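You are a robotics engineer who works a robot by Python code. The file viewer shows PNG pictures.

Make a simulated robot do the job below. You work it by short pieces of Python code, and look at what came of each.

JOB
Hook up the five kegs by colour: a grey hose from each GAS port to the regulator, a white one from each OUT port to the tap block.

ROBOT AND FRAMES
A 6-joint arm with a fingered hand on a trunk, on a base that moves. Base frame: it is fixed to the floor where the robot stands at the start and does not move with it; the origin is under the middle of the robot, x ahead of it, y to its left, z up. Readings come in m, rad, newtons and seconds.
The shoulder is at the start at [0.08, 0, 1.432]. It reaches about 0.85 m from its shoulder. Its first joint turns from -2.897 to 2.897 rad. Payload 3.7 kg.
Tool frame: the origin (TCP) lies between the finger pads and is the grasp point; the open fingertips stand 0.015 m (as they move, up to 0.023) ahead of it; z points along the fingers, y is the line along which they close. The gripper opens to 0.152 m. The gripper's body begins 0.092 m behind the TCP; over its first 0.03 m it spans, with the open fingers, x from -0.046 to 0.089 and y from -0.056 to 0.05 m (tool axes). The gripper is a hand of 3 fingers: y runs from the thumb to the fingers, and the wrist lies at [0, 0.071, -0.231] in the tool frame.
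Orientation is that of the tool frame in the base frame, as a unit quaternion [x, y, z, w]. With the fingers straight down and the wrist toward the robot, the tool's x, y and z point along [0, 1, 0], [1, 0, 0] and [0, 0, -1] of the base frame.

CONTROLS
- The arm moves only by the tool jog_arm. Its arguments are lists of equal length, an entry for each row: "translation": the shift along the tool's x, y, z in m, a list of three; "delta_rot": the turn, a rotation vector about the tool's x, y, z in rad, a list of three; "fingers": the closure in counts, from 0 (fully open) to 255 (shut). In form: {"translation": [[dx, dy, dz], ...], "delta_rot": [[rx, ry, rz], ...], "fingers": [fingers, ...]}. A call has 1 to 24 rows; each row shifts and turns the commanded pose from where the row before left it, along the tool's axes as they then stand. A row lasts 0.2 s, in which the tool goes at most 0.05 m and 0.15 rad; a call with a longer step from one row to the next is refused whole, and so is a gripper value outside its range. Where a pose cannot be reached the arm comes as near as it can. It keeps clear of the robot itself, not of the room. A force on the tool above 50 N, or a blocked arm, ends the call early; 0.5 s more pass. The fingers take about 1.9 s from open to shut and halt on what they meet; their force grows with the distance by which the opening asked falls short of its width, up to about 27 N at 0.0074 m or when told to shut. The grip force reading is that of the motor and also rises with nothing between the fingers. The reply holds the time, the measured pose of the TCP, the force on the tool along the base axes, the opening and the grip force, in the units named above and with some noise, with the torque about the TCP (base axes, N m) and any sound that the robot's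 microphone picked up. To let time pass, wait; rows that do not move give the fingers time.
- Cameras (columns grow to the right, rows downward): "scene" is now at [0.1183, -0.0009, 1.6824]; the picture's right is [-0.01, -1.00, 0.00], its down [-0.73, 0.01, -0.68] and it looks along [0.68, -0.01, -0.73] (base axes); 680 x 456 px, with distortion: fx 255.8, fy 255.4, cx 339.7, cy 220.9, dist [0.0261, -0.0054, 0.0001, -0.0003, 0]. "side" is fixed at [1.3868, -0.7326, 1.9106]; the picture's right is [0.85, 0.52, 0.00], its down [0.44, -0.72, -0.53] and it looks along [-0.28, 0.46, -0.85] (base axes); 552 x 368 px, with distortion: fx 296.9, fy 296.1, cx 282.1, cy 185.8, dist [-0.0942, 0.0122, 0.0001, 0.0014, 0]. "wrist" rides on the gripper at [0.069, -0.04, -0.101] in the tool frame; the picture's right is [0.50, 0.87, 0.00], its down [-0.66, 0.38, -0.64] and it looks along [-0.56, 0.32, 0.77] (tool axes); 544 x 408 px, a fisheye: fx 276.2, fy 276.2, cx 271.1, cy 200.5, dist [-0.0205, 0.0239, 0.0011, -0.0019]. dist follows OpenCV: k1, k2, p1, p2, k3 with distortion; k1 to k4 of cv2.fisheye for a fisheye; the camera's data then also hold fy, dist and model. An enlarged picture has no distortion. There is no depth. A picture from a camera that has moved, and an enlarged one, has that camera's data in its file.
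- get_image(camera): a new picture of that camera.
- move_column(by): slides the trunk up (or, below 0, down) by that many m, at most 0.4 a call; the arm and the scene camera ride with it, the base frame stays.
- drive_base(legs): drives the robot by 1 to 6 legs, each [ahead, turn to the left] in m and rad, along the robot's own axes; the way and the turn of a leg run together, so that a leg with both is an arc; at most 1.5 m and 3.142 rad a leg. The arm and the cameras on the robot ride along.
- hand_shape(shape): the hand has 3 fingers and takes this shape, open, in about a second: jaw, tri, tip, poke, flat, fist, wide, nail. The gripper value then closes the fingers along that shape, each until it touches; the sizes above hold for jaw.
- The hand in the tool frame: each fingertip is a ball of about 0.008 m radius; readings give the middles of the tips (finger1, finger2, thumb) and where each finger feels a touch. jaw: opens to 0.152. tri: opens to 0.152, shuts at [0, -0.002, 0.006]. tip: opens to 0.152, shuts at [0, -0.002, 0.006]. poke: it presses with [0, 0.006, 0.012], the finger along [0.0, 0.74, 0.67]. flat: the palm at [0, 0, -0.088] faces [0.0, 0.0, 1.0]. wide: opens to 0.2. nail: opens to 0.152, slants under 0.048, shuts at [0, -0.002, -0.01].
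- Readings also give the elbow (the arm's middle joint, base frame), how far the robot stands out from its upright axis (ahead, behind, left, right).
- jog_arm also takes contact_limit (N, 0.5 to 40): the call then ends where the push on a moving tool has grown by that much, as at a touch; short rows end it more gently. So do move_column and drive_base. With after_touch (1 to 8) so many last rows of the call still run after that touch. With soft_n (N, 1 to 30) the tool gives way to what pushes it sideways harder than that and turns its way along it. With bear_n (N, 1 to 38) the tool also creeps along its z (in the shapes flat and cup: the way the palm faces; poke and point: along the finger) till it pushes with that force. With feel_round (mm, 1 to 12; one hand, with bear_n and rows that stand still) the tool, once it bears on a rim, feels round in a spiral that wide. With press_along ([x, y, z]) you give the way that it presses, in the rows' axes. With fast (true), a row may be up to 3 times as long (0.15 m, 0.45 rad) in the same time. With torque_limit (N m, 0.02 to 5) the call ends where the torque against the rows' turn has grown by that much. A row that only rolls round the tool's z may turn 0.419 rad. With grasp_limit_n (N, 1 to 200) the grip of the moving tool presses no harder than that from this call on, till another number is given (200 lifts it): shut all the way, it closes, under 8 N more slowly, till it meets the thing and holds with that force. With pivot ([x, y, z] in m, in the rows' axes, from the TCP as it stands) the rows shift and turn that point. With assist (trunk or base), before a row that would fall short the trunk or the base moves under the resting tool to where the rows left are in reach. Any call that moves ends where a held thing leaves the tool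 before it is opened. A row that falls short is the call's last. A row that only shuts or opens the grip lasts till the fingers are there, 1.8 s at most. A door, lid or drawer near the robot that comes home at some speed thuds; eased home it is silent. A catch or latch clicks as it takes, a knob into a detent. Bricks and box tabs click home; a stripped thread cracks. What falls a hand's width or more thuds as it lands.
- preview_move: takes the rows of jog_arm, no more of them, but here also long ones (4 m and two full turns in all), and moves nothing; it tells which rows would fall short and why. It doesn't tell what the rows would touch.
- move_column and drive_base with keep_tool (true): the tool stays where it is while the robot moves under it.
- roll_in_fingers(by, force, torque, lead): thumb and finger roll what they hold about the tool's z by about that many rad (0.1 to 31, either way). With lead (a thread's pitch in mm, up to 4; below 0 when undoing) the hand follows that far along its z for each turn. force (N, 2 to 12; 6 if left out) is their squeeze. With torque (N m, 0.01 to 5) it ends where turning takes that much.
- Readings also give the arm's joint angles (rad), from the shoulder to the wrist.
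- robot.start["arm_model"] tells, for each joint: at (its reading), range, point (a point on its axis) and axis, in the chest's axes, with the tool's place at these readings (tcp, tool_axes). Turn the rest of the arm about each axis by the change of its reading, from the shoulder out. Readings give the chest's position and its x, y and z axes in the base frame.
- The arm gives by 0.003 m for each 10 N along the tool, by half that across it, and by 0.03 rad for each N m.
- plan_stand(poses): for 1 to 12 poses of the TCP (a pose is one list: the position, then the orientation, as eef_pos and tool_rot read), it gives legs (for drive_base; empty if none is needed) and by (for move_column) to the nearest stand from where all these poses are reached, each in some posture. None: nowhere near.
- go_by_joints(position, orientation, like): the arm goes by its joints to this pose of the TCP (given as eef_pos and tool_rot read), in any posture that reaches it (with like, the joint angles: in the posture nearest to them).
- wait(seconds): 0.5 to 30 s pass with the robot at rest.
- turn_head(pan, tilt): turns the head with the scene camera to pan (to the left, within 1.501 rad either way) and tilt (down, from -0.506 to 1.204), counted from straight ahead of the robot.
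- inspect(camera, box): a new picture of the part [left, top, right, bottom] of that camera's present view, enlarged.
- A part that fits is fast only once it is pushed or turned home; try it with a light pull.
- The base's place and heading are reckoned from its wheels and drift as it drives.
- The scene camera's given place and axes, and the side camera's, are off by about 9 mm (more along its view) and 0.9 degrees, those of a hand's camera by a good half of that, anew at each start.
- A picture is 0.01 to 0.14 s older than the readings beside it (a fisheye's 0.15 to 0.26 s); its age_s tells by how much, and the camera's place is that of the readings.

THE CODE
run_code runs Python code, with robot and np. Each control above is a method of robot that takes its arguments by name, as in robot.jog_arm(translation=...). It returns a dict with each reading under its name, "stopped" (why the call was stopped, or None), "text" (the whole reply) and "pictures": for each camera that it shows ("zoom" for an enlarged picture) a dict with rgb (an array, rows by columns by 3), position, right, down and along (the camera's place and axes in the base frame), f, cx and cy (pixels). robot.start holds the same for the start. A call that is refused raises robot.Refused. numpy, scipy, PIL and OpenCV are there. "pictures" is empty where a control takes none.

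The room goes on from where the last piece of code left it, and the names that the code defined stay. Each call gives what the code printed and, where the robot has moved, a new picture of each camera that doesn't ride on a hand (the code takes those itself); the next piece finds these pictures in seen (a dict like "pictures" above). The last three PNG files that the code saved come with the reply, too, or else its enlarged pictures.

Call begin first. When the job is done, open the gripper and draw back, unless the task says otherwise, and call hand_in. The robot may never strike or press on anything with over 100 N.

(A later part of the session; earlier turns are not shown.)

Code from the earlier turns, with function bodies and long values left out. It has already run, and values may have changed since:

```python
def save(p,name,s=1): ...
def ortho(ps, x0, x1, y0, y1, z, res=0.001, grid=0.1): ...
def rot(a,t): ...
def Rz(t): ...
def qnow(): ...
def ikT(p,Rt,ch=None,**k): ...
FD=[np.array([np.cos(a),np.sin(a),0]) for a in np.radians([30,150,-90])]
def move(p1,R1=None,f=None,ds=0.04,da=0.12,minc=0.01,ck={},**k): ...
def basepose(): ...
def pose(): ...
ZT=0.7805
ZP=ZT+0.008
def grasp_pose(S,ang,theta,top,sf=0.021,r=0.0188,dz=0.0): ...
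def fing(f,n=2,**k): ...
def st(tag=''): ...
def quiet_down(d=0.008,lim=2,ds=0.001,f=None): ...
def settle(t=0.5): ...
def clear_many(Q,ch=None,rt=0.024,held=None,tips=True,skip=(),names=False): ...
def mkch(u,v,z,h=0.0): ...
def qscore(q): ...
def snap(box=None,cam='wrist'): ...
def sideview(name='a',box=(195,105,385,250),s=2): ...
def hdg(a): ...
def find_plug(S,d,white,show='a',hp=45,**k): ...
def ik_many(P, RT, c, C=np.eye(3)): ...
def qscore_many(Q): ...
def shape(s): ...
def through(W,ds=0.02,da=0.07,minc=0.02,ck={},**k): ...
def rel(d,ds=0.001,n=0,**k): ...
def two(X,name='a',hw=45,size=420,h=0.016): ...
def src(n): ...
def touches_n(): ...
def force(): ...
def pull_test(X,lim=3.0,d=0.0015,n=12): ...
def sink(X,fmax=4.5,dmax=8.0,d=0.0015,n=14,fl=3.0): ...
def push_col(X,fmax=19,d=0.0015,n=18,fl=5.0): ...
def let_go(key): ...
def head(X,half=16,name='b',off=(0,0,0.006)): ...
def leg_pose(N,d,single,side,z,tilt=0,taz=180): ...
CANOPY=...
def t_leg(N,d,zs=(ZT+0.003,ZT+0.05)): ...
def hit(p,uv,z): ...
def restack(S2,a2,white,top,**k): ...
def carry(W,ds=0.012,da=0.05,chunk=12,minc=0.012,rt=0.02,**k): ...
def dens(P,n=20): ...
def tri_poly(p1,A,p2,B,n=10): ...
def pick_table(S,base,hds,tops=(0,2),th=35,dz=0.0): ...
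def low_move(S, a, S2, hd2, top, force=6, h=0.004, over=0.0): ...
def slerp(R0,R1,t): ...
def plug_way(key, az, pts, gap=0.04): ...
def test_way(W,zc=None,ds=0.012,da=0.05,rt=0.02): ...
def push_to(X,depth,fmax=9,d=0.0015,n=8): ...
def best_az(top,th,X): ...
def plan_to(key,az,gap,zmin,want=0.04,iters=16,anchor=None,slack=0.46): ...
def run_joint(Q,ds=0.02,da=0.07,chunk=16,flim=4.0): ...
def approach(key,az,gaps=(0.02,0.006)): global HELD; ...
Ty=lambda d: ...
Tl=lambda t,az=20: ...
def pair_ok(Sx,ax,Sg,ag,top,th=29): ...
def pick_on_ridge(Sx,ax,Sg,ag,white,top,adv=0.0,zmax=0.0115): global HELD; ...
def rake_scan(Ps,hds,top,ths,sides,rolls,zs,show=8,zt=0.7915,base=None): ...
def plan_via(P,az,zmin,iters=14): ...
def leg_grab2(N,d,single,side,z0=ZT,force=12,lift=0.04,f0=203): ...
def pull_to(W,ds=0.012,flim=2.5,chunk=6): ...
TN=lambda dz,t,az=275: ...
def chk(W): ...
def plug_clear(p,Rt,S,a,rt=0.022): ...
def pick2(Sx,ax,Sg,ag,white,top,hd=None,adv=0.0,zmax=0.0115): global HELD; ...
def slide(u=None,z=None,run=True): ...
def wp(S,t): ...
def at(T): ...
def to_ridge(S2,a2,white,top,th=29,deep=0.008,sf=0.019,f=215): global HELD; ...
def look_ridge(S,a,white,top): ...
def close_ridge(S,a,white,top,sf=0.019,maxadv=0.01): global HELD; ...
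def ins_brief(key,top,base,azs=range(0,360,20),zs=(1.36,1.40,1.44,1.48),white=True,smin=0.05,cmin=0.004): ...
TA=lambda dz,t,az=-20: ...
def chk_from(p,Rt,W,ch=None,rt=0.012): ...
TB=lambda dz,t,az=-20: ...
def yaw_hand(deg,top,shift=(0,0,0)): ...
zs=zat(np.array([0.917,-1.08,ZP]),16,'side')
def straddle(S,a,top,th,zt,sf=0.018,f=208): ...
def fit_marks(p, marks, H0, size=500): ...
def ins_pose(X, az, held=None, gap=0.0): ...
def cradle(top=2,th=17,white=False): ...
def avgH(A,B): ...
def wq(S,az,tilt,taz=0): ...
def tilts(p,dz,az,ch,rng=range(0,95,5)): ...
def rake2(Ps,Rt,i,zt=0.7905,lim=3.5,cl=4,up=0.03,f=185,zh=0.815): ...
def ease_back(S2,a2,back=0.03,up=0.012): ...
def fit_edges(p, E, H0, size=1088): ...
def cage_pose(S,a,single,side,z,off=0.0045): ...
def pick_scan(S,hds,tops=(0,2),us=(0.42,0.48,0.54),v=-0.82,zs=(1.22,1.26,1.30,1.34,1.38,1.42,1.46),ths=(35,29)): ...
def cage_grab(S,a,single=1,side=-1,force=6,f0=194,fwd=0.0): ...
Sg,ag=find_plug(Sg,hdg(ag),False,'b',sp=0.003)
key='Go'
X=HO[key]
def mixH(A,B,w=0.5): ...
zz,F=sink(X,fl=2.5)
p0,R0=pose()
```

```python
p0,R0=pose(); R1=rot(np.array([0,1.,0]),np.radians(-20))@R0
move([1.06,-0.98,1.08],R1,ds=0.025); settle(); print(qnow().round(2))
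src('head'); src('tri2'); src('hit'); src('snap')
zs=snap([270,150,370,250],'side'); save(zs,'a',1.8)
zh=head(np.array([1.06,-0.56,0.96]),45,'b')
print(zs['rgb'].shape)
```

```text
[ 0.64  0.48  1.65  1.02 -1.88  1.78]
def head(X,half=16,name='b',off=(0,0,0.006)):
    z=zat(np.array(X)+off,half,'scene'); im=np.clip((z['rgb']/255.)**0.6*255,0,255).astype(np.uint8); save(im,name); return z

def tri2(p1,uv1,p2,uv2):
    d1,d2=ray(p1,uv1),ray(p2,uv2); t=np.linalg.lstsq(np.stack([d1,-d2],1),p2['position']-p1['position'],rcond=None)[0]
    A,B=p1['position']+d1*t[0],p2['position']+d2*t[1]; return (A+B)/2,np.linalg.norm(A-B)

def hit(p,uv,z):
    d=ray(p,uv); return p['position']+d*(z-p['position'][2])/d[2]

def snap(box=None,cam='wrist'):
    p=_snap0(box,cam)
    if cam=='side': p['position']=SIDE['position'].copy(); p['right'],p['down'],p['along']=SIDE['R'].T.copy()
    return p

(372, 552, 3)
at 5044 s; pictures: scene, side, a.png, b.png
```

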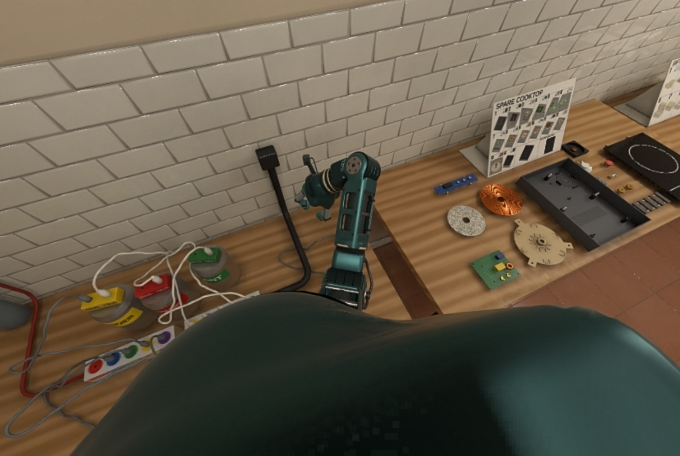

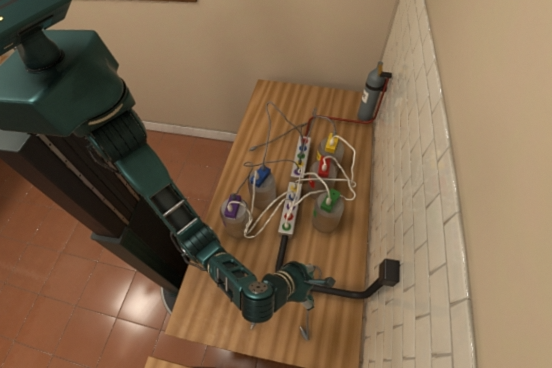

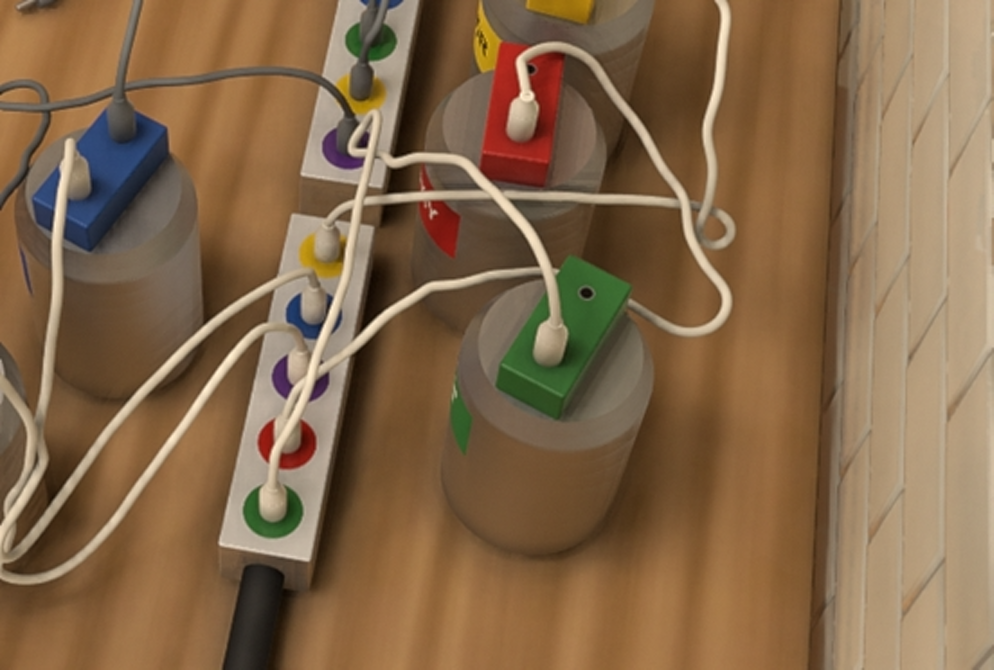

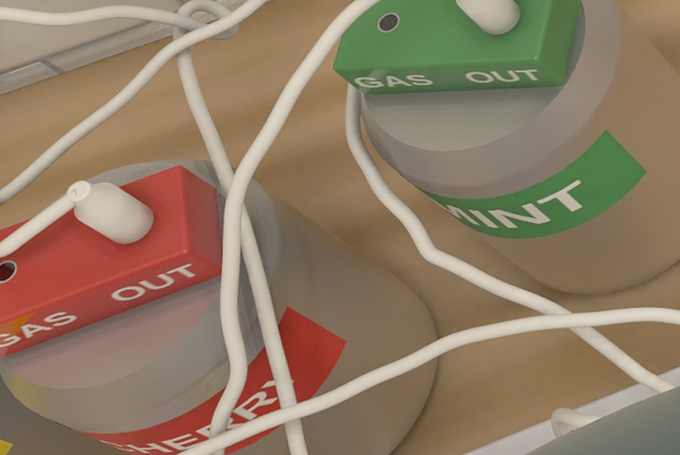

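```python
import linecache
ks=sorted([k for k in linecache.cache if k.startswith('code')],key=lambda s:int(s[4:]))
print(len(ks),ks[-5:])
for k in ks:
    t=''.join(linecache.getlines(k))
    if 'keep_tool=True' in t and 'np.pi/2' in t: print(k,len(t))
```

```text
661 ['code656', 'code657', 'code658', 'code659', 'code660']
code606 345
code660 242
at 5044 s; pictures: none, as the robot has not moved
```

```python
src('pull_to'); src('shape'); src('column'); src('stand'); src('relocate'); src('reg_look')
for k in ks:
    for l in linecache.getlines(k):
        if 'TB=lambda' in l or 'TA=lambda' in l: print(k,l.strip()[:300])
print(CANOPY)
tiles=[snap([220,215,340,295],'side'),snap([220,270,340,350],'side')]
save(snap([215,70,385,190],'side'),'b',2)
zs=snap([215,70,385,190],'side'); save(ortho([zs],0.60,1.32,-0.45,0.27,ZP,0.0008,0.05),'c')
```

```text
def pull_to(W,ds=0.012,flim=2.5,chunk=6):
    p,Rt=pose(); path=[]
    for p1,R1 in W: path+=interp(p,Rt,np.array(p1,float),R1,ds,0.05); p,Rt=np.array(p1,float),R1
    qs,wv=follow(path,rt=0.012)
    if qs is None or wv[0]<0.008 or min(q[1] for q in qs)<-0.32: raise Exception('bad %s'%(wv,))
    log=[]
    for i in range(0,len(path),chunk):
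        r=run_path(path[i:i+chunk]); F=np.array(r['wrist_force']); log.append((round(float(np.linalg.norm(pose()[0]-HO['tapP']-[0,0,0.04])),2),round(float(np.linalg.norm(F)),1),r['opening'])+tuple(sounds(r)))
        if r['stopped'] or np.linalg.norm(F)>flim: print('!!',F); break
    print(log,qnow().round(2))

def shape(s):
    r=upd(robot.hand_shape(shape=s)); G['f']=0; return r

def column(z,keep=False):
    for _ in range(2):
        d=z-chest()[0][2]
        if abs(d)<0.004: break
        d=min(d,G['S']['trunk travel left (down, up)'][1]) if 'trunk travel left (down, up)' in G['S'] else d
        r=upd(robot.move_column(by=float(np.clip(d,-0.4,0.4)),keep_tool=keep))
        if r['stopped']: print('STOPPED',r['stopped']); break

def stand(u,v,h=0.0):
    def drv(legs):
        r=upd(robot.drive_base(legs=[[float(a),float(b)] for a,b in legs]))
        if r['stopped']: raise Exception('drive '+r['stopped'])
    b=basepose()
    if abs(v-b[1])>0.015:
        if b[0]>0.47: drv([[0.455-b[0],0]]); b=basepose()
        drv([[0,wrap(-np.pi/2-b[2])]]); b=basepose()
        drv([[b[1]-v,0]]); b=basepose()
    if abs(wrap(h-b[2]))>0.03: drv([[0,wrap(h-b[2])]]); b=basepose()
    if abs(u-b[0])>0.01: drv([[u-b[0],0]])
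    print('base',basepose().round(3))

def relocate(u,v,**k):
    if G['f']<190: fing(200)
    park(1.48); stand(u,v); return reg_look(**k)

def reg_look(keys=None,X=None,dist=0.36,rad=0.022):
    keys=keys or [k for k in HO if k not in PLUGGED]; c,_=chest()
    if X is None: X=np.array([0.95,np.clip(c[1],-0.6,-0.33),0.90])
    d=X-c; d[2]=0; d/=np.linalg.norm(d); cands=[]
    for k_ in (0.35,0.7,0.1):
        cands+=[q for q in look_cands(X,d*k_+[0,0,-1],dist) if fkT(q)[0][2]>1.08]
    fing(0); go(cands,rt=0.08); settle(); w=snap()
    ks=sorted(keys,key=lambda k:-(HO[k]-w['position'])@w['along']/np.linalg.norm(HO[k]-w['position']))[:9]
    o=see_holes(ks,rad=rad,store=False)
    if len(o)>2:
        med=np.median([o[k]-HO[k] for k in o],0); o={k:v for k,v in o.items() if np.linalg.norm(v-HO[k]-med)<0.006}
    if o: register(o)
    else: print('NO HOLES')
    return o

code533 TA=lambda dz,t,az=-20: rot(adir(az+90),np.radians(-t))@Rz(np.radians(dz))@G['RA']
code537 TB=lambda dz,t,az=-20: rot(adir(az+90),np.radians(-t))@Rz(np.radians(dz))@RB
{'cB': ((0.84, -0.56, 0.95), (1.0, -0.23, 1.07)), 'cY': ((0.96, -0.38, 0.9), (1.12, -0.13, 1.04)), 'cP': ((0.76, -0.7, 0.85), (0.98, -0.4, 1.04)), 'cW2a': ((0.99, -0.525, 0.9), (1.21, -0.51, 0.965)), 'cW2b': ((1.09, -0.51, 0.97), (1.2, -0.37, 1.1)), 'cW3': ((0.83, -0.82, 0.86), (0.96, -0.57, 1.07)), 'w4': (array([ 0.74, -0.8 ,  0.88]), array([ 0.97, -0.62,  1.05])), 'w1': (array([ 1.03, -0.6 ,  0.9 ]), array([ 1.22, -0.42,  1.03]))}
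at 5044 s; pictures: b.png, c.png
```

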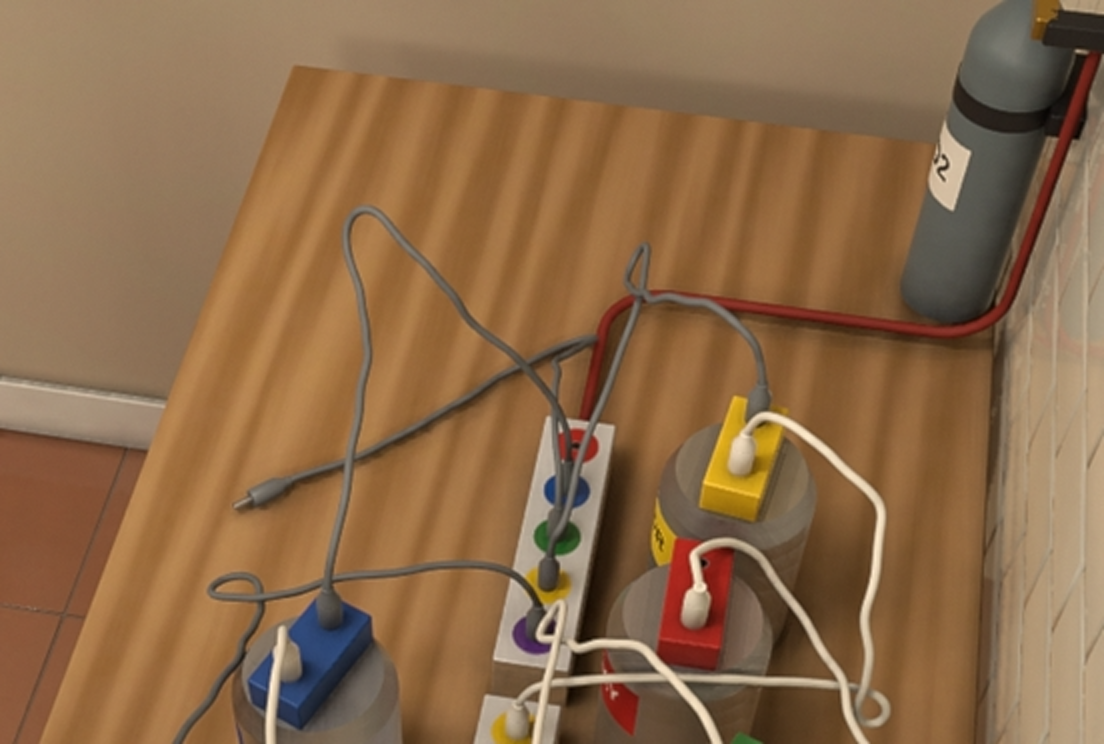

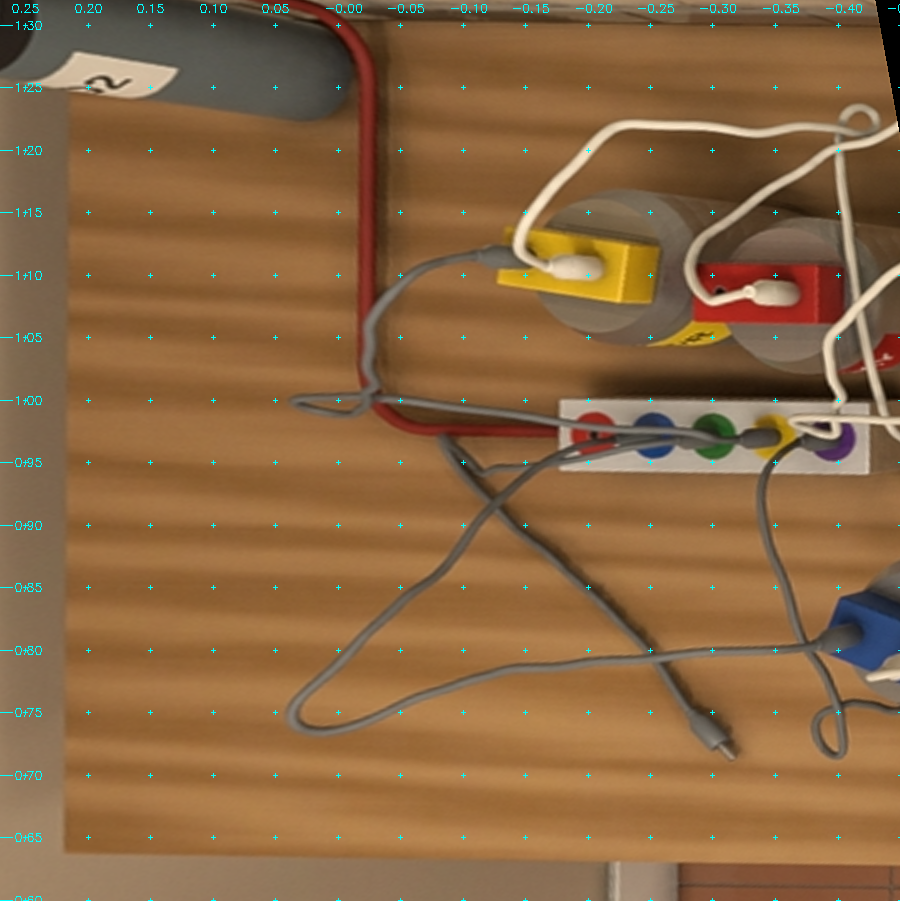

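```python
fing(150)
p,Rt=cage_pose(Sg,ag,1,-1,ZT+0.10)
print([q.round(2) for q in ikT(p,Rt) if q[4]<0])
slide(u=0.48)
p0,R0=pose(); move([0.95,-1.04,0.98],slerp(R0,Rt,0.6),ds=0.02,da=0.08,ck={'rt':0.045})
move(p,Rt,ds=0.015,da=0.08,ck={'rt':0.045}); settle()
slide(z=1.38)
fing(110); settle()
Sg,ag=find_plug(Sg,252,False,'b',sp=0.008)
save(snap(),'a',1.3)
```

```text
[array([ 0.88,  0.24,  1.36,  0.7 , -1.62,  1.56])]
slide (0.1416, 'box', 'cam', 0) [ 0.56  0.61  1.4   0.97 -1.77  1.71]
slid z 1.0772 tipz [1.0743 1.0597 1.0801] r [0.0399 0.0398 0.0403] tz [0.0058 0.006  0.0065] [False, False, False] chord None 0.0631 0.0 [-1.0, 0.8, -0.3]
[ 0.483 -0.816  0.012] [ 0.479 -0.818  1.46 ] [-0.002  -0.0001 -0.0013]
slide (0.1242, 'table', 'tm', 0) [ 0.77  0.37  1.48  0.7  -1.74  1.8 ]
slid z 0.8807 tipz [0.8749 0.8748 0.874 ] r [0.0399 0.0398 0.0403] tz [0.0058 0.006  0.0065] [False, False, False] chord None 0.0631 0.1 [0.2, 0.0, 0.1]
[ 0.483 -0.816  0.012] [ 0.48  -0.819  1.383] [ 0.0008 -0.0004 -0.0001]
plug [ 0.904  -1.0659  0.7875] -104.3 0.734
at 5055 s; pictures: scene, side, b.png, a.png
```

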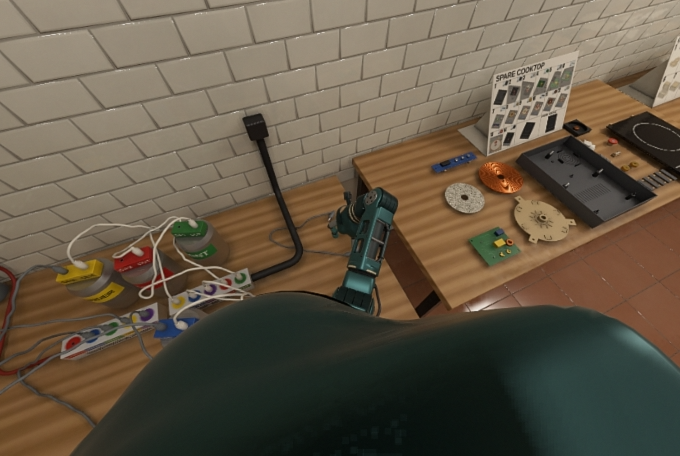

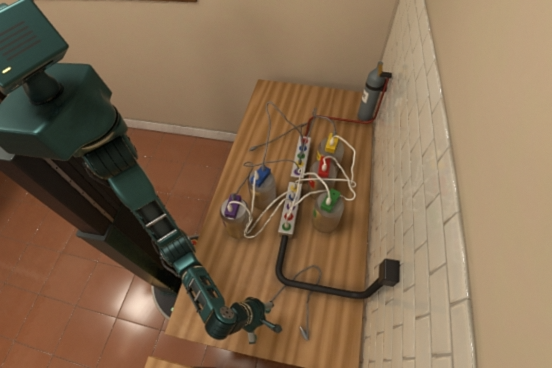

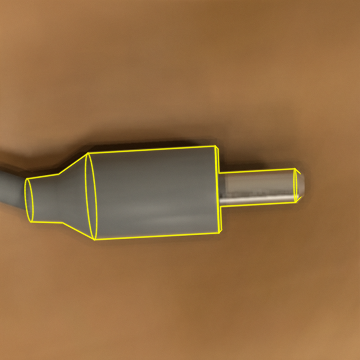

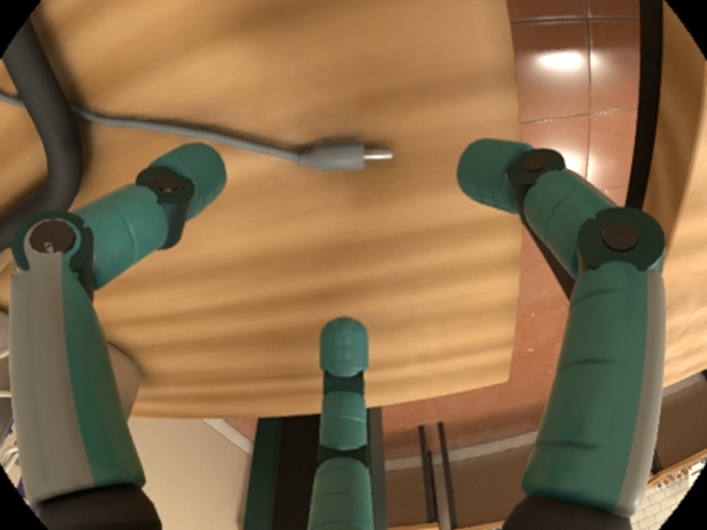

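```python
ok=cage_grab(Sg,ag,force=7)
p0,R0=pose(); ims=[]
if ok:
    for P,dz in (((0.85,-1.10),-10),((0.78,-1.12),-25),((0.72,-1.12),-40)):
        W=[(np.array([*P,p0[2]]),Rz(np.radians(dz))@R0)]; chk(W)
        r=through(W,ds=0.008,minc=-1,ck={'tips':False},contact_limit=3); F,_=force(); st(str(P)); print(F.round(2))
        ims.append(snap([210,240,350,360],'side')['rgb'])
        if touches_n()<2 or np.linalg.norm(F)>2.5 or r['stopped']: break
    save(np.hstack(ims),'b')
```

```text
down z 0.7964 tipz [0.7909 0.7906 0.7905] r [0.0259 0.0269 0.0257] tz [0.0055 0.0058 0.006 ] [False, False, False] chord None 0.0352 0.0 [-0.6, -0.2, 0.6]
shut z 0.7974 tipz [0.7908 0.7913 0.7925] r [0.0151 0.0186 0.0137] tz [0.0066 0.006  0.0049] [True, True, True] chord 18.8 0.0174 6.8 [-0.6, 0.5, -0.9]
up z 0.8019 tipz [0.7952 0.7958 0.797 ] r [0.0151 0.0186 0.0144] tz [0.0066 0.006  0.0049] [True, True, True] chord 17.6 0.0182 6.9 [-0.6, -0.1, -0.7]
(0.0074, 'table', 'f1tip', 0) (array([ 0.8 ,  0.31,  1.18,  0.7 , -1.57,  1.56]), array([ 0.96,  0.36,  1.26,  0.7 , -1.54,  1.56]))
(0.85, -1.1) z 0.8027 tipz [0.796  0.7967 0.7978] r [0.0151 0.0186 0.0144] tz [0.0066 0.006  0.0049] [True, True, True] chord 18.4 0.0182 6.9 [0.4, -0.2, 0.3]
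[-0.52 -0.07 -0.24]
(0.0075, 'table', 'f1tip', 5) (array([ 0.99,  0.19,  1.29,  0.7 , -1.57,  1.58]), array([ 1.14,  0.29,  1.43,  0.7 , -1.56,  1.66]))
(0.78, -1.12) z 0.8011 tipz [0.7944 0.7951 0.7962] r [0.0151 0.0186 0.0144] tz [0.0066 0.006  0.0049] [True, True, True] chord 18.0 0.0194 7.0 [-0.3, -0.6, -0.3]
[ 0.   -0.16 -0.17]
(0.0068, 'table', 'f1tip', 0) (array([ 1.17,  0.07,  1.46,  0.69, -1.56,  1.68]), array([ 1.3 ,  0.17,  1.59,  0.7 , -1.52,  1.76]))
(0.72, -1.12) z 0.8022 tipz [0.7955 0.7961 0.7974] r [0.0151 0.0186 0.0144] tz [0.0066 0.006  0.0049] [True, True, True] chord 19.0 0.0189 7.8 [-0.5, -0.2, 0.2]
[ 0.45 -0.22 -0.08]
at 5081 s; pictures: scene, side, a.png, b.png
```

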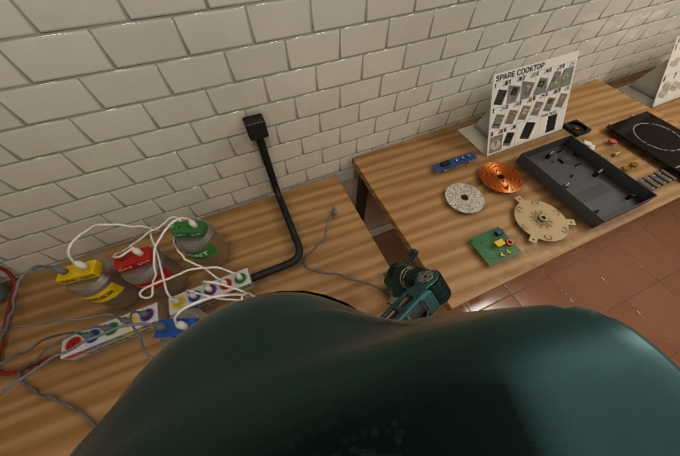

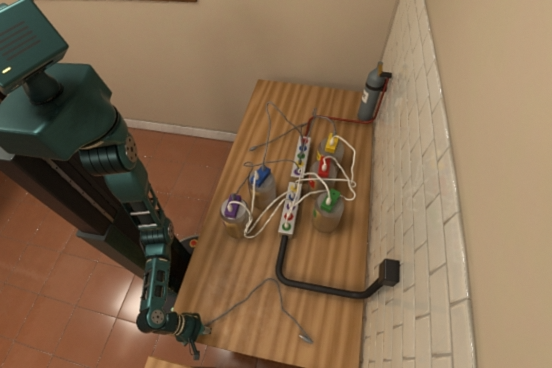

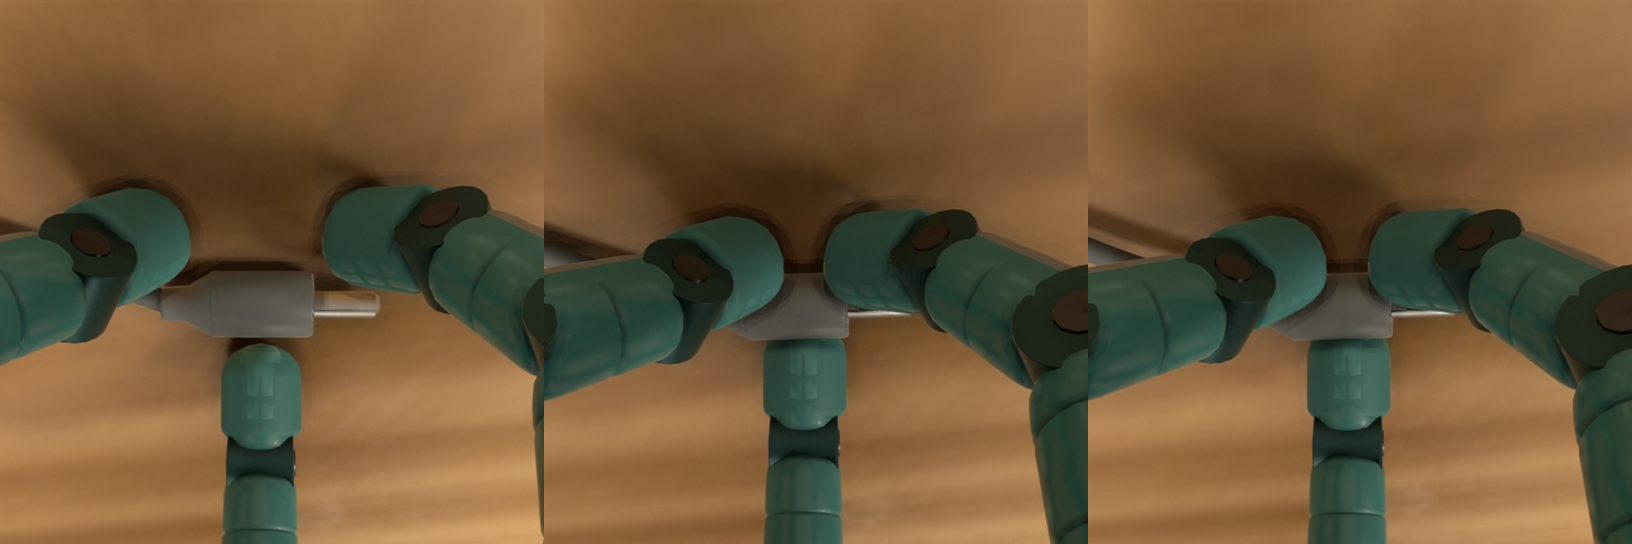

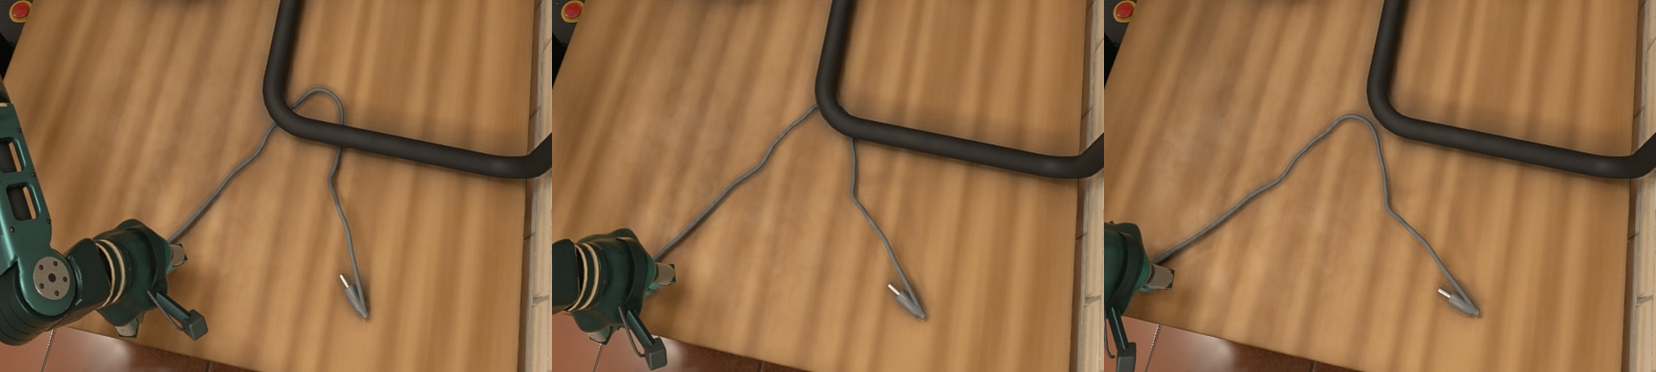

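```python
ims=[]
for P,dz in (((0.66,-1.11),-50),((0.60,-1.10),-58)):
    W=[(np.array([*P,p0[2]+0.003]),Rz(np.radians(dz))@R0)]; chk(W)
    r=through(W,ds=0.008,minc=-1,ck={'tips':False},contact_limit=3); F,_=force(); st(str(P)); print(F.round(2))
    ims.append(snap([180,240,340,360],'side')['rgb'])
    if touches_n()<2 or np.linalg.norm(F)>2.5 or r['stopped']: break
W=[(np.array([0.72,-1.08,p0[2]+0.002]),Rz(np.radians(-40))@R0)]; chk(W)
r=through(W,ds=0.008,minc=-1,ck={'tips':False},contact_limit=3); st('back')
ims.append(snap([180,240,340,360],'side')['rgb'])
save(np.hstack(ims),'b')
```

```text
(0.0083, 'table', 'f1tip', 0) (array([ 1.34, -0.03,  1.62,  0.69, -1.55,  1.76]), array([ 1.48,  0.05,  1.71,  0.69, -1.53,  1.77]))
(0.66, -1.11) z 0.8049 tipz [0.7983 0.7989 0.8   ] r [0.0151 0.0186 0.0144] tz [0.0066 0.006  0.0049] [True, True, True] chord 18.2 0.0189 6.3 [-0.4, 0.2, 0.0]
[ 0.29  0.27 -0.69]
(0.0105, 'table', 'ttip', 0) (array([ 1.52, -0.09,  1.73,  0.69, -1.6 ,  1.72]), array([ 1.69, -0.05,  1.77,  0.7 , -1.55,  1.77]))
(0.6, -1.1) z 0.8047 tipz [0.7981 0.7986 0.7999] r [0.0151 0.0186 0.0144] tz [0.0066 0.006  0.0049] [True, True, True] chord 17.0 0.0189 7.3 [-0.2, -0.5, -1.0]
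[ 0.05  0.2  -0.09]
(0.0095, 'table', 'f1tip', 8) (array([ 1.26, -0.09,  1.72,  0.68, -1.59,  1.73]), array([ 1.65, -0.04,  1.78,  0.7 , -1.52,  1.81]))
back z 0.804 tipz [0.7974 0.7981 0.7991] r [0.0151 0.0186 0.0144] tz [0.0066 0.006  0.0049] [True, True, True] chord 18.1 0.0189 7.0 [0.5, 0.2, -0.3]
at 5093 s; pictures: scene, side, b.png
```

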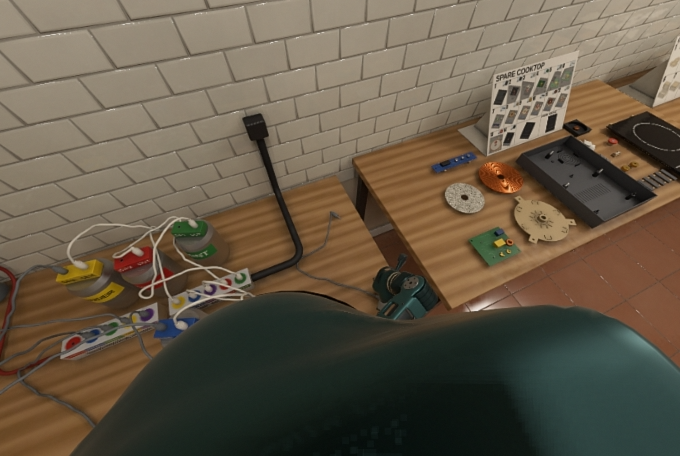

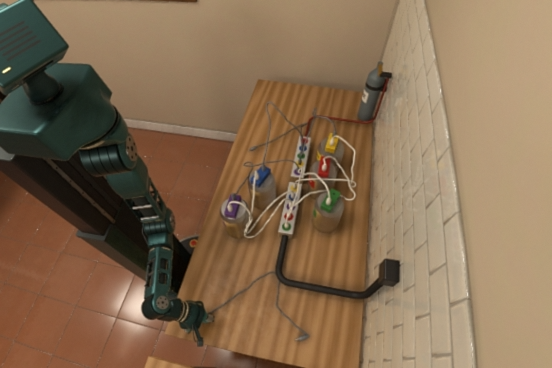

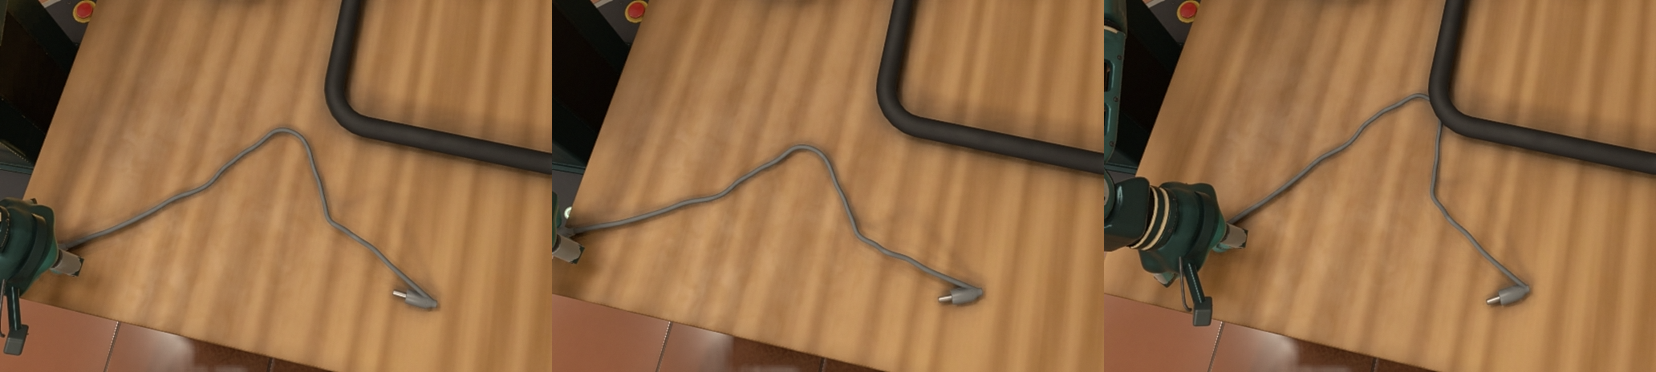

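```python
W=[(np.array([0.672,-1.11,p0[2]+0.001]),Rz(np.radians(-48))@R0)]; chk(W)
r=through(W,ds=0.008,minc=-1,ck={'tips':False},contact_limit=3); st('there')
def cage_drop(up=0.04):
    quiet_down(0.009,1.5,0.001); st('down')
    fing(212,3); settle(0.6); fing(196,3); w0=snap([150,60,390,300])['rgb']
    rel([0,0,up],0.005,n=1); settle(); w1=snap([150,60,390,300])['rgb']; save(np.hstack([w0,w1]),'a')
cage_drop(0.05)
zs=snap([180,240,340,360],'side'); save(ortho([zs],0.60,1.20,-1.17,-0.80,ZT+0.003,0.0006,0.05),'b')
```

```text
(0.0085, 'table', 'f1tip', 3) (array([ 1.31, -0.04,  1.69,  0.68, -1.54,  1.77]), array([ 1.44, -0.02,  1.72,  0.69, -1.53,  1.8 ]))
there z 0.802 tipz [0.7954 0.796  0.7972] r [0.0151 0.0186 0.0144] tz [0.0066 0.006  0.0049] [True, True, True] chord 18.9 0.0189 6.9 [0.7, 0.5, -0.3]
down z 0.7969 tipz [0.7902 0.7908 0.792 ] r [0.0151 0.0186 0.0144] tz [0.0066 0.006  0.0049] [True, True, True] chord 18.6 0.0181 7.2 [0.3, -0.5, 1.2]
at 5104 s; pictures: scene, side, a.png, b.png
```

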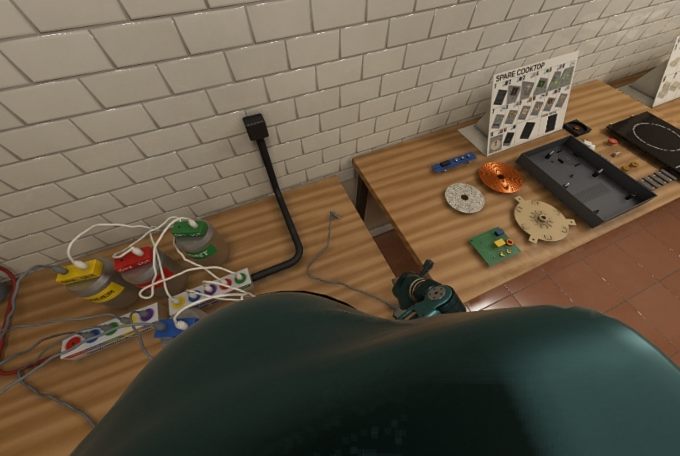

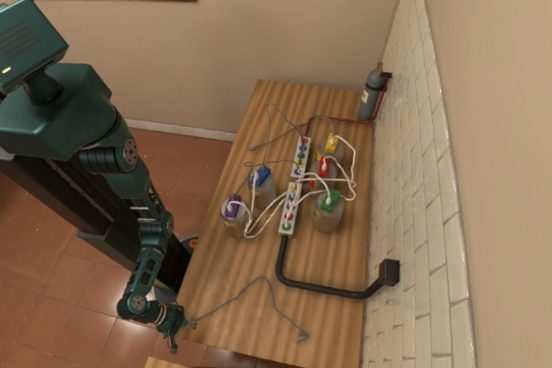

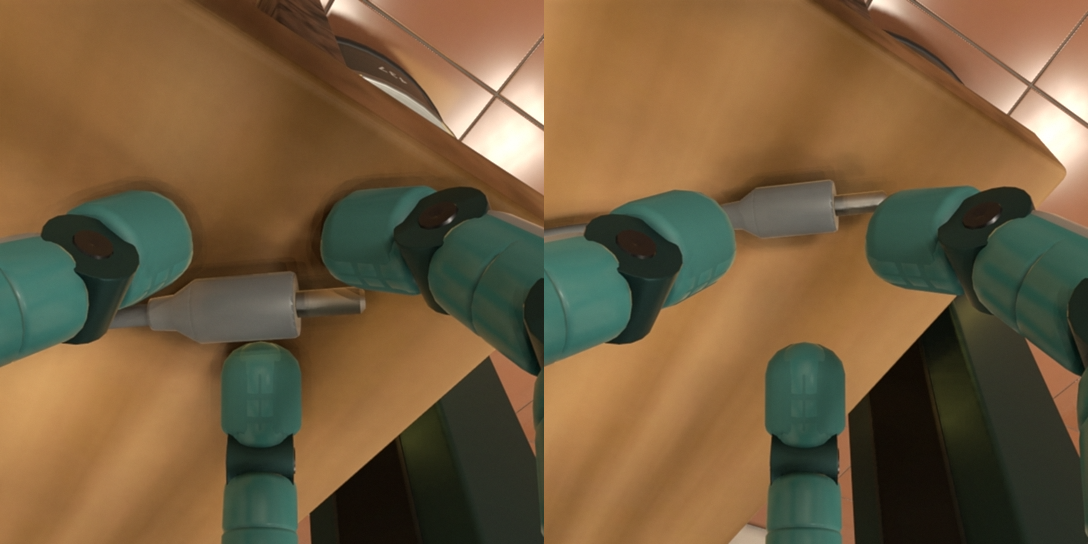

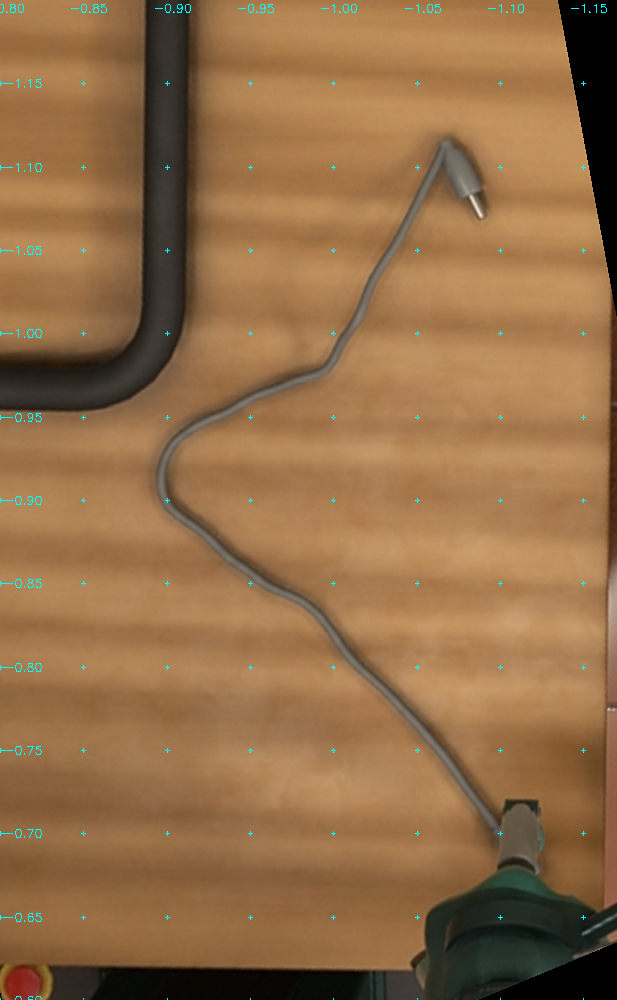

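```python
N=np.array([0.903,-0.899,ZT])
b=basepose()
for single in (0,1,2):
    p,Rt=leg_pose(N,200,single,1,ZT+0.003); print(single,hdg(Rt@FD[single])%360)
    for zc in (1.36,1.40,1.44,1.48):
        ch=mkch(b[0],b[1],zc); Q=[q for q in ikT(p,Rt,ch) if q[4]<0]
        if Q: print('  ',zc,round(qscore(Q[0]),2),clear_many(np.array(Q[:1]),ch,rt=0.026,tips=False,names=True,skip=('table',)),Q[0].round(2))
print(qnow().round(2))
```

```text
0 290.0
   1.36 0.53 (0.0115, 'black', 'tm', 0) [ 0.43  0.07  1.6   0.67 -1.48  1.84]
   1.4 0.65 (0.0115, 'black', 'tm', 0) [ 0.43  0.09  1.43  0.69 -1.36  1.74]
   1.44 0.55 (0.0115, 'black', 'tm', 0) [ 0.43  0.12  1.23  0.72 -1.23  1.63]
   1.48 0.36 (0.0115, 'black', 'tm', 0) [ 0.43  0.19  0.97  0.77 -1.09  1.49]
1 290.0
   1.44 0.1 (0.0115, 'black', 'f1m', 0) [ 0.22  0.52  0.59 -0.03 -1.81 -0.05]
2 290.0
   1.36 0.6 (0.0115, 'black', 'f2m', 0) [ 0.05  0.05  1.63 -0.65 -1.41 -1.95]
   1.4 0.71 (0.0115, 'black', 'f2m', 0) [ 0.05  0.06  1.46 -0.67 -1.28 -1.85]
   1.44 0.57 (0.0115, 'black', 'f2m', 0) [ 0.05  0.1   1.26 -0.71 -1.16 -1.74]
   1.48 0.39 (0.0115, 'black', 'f2m', 0) [ 0.05  0.16  1.01 -0.77 -1.02 -1.59]
[ 1.44 -0.02  1.85  0.69 -1.66  1.88]
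at 5104 s; pictures: none, as the robot has not moved
```

```python
zs=snap([215,70,385,190],'side')
for nm,uv in (('blue apex',(365/2,208/2)),('blue mid',(368/2,350/2)),('blue leg',(470/2,320/2)),('yellow apex',(645/2,245/2))):
    print(nm,[hit(zs,uv,z).round(3).tolist() for z in (0.95,1.0,1.05,1.1)])
def pick_scan2(S,hds,tops=(0,2),us=(0.36,0.42,0.48,0.54),vs=(-0.05,-0.21),zs=(1.18,1.22,1.26,1.30,1.34,1.38,1.42,1.46),ths=(35,29)):
    for top in tops:
        row=[]
        for hd in hds:
            P=[];RT=[]
            for th,dz in zip(ths,(0,0.0076)):
                p,Rt=grasp_pose([S[0],S[1],ZP],np.radians(hd),np.radians(th),top,dz=dz); P.append(p); RT.append(Rt)
            best=None
            for v in vs:
              for u in us:
                for z in zs:
                    Q=ik_many(np.array(P),np.array(RT),np.array([u,v,z])); s=qscore_many(Q).min()
                    if not s>0.04 or Q[:,1].min()<-0.32: continue
                    cl=clear_many(Q,mkch(u,v,z),rt=0.02,tips=False,names=True,skip=('table',)); sc=min(s,0.3)+min(cl[0],0.015)*25
                    if best is None or sc>best[0]: best=(sc,s,cl,u,v,z,Q[0,5])
            row.append('%d:-'%hd if best is None else '%d:%.2f c%d(%s) %.2f,%.2f,%.2f q6 %.1f'%(hd,best[1],best[2][0]*1000,best[2][1],best[3],best[4],best[5],best[6]))
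        print(np.round(S,3),'top',top,' | '.join(row))
for S_ in ((0.724,-0.303),(0.72,-0.2),(0.72,-0.1),(0.82,-0.1)):
    pick_scan2(S_,(180,200,220,240,260,280,300),tops=(0,))
```

```text
blue apex [[0.79, -0.138, 0.95], [0.803, -0.192, 1.0], [0.817, -0.246, 1.05], [0.83, -0.301, 1.1]]
blue mid [[0.822, -0.283, 0.95], [0.834, -0.329, 1.0], [0.846, -0.376, 1.05], [0.857, -0.423, 1.1]]
blue leg [[0.89, -0.24, 0.95], [0.898, -0.289, 1.0], [0.906, -0.338, 1.05], [0.914, -0.387, 1.1]]
yellow apex [[1.007, -0.14, 0.95], [1.009, -0.194, 1.0], [1.011, -0.248, 1.05], [1.013, -0.302, 1.1]]
[ 0.724 -0.303] top 0 180:0.28 c44(plugregB) 0.54,-0.21,1.42 q6 -2.4 | 200:0.32 c56(blocks) 0.54,-0.21,1.42 q6 -2.5 | 220:0.36 c74(self) 0.54,-0.21,1.46 q6 -2.5 | 240:0.37 c107(blocks) 0.36,-0.05,1.18 q6 2.4 | 260:0.36 c88(self) 0.36,-0.05,1.18 q6 2.2 | 280:0.32 c25(self) 0.36,-0.21,1.22 q6 2.4 | 300:0.37 c25(self) 0.42,-0.05,1.46 q6 0.1
[ 0.72 -0.2 ] top 0 180:0.31 c54(blocks) 0.54,-0.05,1.42 q6 -2.6 | 200:0.28 c74(blocks) 0.54,-0.05,1.46 q6 -2.5 | 220:0.29 c103(blocks) 0.48,-0.21,1.42 q6 -2.4 | 240:0.32 c101(self) 0.48,-0.21,1.42 q6 -2.5 | 260:0.33 c87(self) 0.36,-0.05,1.18 q6 2.4 | 280:0.30 c63(self) 0.54,-0.21,1.42 q6 -2.5 | 300:0.42 c22(self) 0.54,-0.21,1.46 q6 -2.4
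[ 0.72 -0.1 ] top 0 180:0.21 c91(red) 0.54,-0.05,1.42 q6 -2.3 | 200:0.26 c98(red) 0.48,-0.05,1.42 q6 -2.4 | 220:0.32 c116(self) 0.48,-0.05,1.42 q6 -2.5 | 240:0.32 c94(self) 0.48,-0.05,1.46 q6 -2.5 | 260:0.31 c34(self) 0.54,-0.05,1.42 q6 -2.5 | 280:0.33 c66(self) 0.54,-0.21,1.42 q6 -2.5 | 300:0.32 c40(self) 0.54,-0.21,1.46 q6 -2.5
[ 0.82 -0.1 ] top 0 180:0.17 c22(red) 0.54,-0.05,1.38 q6 -2.3 | 200:0.24 c25(red) 0.54,-0.05,1.38 q6 -2.5 | 220:0.25 c37(red) 0.54,-0.05,1.42 q6 -2.6 | 240:0.20 c58(red) 0.54,-0.05,1.42 q6 -2.7 | 260:0.25 c82(red) 0.36,-0.05,1.18 q6 2.6 | 280:0.41 c112(red) 0.36,-0.05,1.18 q6 2.4 | 300:0.31 c70(self) 0.36,-0.05,1.18 q6 2.0
at 5104 s; pictures: 6818_zoom.png
```

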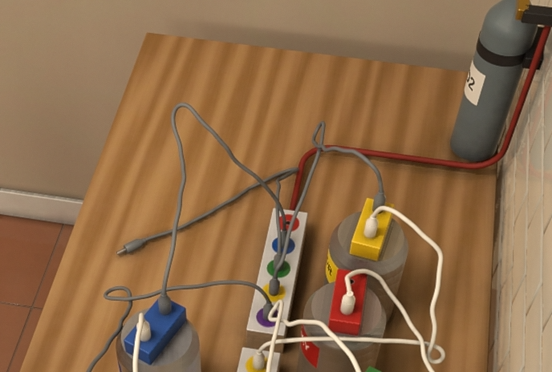

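```python
p0,R0=pose(); p,Rt=leg_pose(N,200,0,1,ZT+0.12)
move([0.76,-1.06,0.93],slerp(R0,Rt,0.3),ds=0.02,ck={'rt':0.028})
move([0.86,-0.98,0.95],slerp(R0,Rt,0.9),ds=0.02,ck={'rt':0.028}); settle()
shape('nail'); fing(170,5,grasp_limit_n=200)
slide(z=1.42)
p,Rt=leg_pose(N,200,0,1,ZT+0.07); move(p,Rt,ds=0.015,ck={'rt':0.036}); settle(); st()
w=snap(); save(w,'a',1.2); save(ortho([w],0.83,0.99,-0.98,-0.82,ZT+0.003,0.00025,0.02),'b')
RB=leg_pose(N,200,0,1,ZT)[1]
for pT in ((0.74,-0.80,1.44),(0.77,-0.80,1.44)):
  for t in (55,65,75):
    row=[]
    for h in (0,-45,-90):
        ch=(np.array([0.20,-0.82,1.48]),Rz(np.radians(h))); Q=[q for q in ikT(np.array(pT),TB(0,t,0),ch) if q[4]<0]; row.append(Q[0].round(2).tolist() if Q else None)
    print(pT,t,row)
```

```text
slide (0.14, 'kegP', 'upper', 0) [ 0.71  0.14  1.93  0.74 -1.9   1.96]
slid z 0.9507 tipz [0.959  0.9582 0.958 ] r [0.0323 0.0336 0.0353] tz [-0.0083 -0.0076 -0.0073] [False, False, False] chord None 0.0503 0.0 [-0.4, 0.3, 0.6]
[ 0.483 -0.816  0.012] [ 0.481 -0.818  1.419] [ 0.0007 -0.      0.0003]
 z 0.851 tipz [0.8593 0.8586 0.8582] r [0.0323 0.0336 0.0353] tz [-0.0083 -0.0076 -0.0073] [False, False, False] chord None 0.0503 0.1 [0.0, 0.2, 0.1]
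(0.74, -0.8, 1.44) 55 [[0.14, 0.82, 2.55, 0.68, -1.85, 2.6], [-0.87, 0.81, 2.47, 0.44, -1.8, 2.52], [-1.71, 0.83, 2.24, 0.38, -1.61, 2.43]]
(0.74, -0.8, 1.44) 65 [None, [-0.87, 0.66, 2.54, 0.43, -1.58, 2.4], [-1.72, 0.7, 2.31, 0.38, -1.4, 2.33]]
(0.74, -0.8, 1.44) 75 [None, [-0.88, 0.5, 2.56, 0.45, -1.3, 2.25], [-1.72, 0.56, 2.33, 0.41, -1.14, 2.19]]
(0.77, -0.8, 1.44) 55 [[0.12, 0.81, 2.44, 0.65, -1.76, 2.53], [-0.86, 0.82, 2.36, 0.44, -1.7, 2.47], [-1.7, 0.86, 2.12, 0.39, -1.52, 2.4]]
(0.77, -0.8, 1.44) 65 [[0.13, 0.67, 2.51, 0.64, -1.55, 2.39], [-0.86, 0.68, 2.43, 0.44, -1.49, 2.36], [-1.7, 0.73, 2.19, 0.4, -1.32, 2.29]]
(0.77, -0.8, 1.44) 75 [[0.13, 0.51, 2.53, 0.68, -1.29, 2.22], [-0.87, 0.53, 2.45, 0.47, -1.22, 2.21], [-1.71, 0.6, 2.22, 0.44, -1.07, 2.15]]
at 5117 s; pictures: scene, side, a.png, b.png
```

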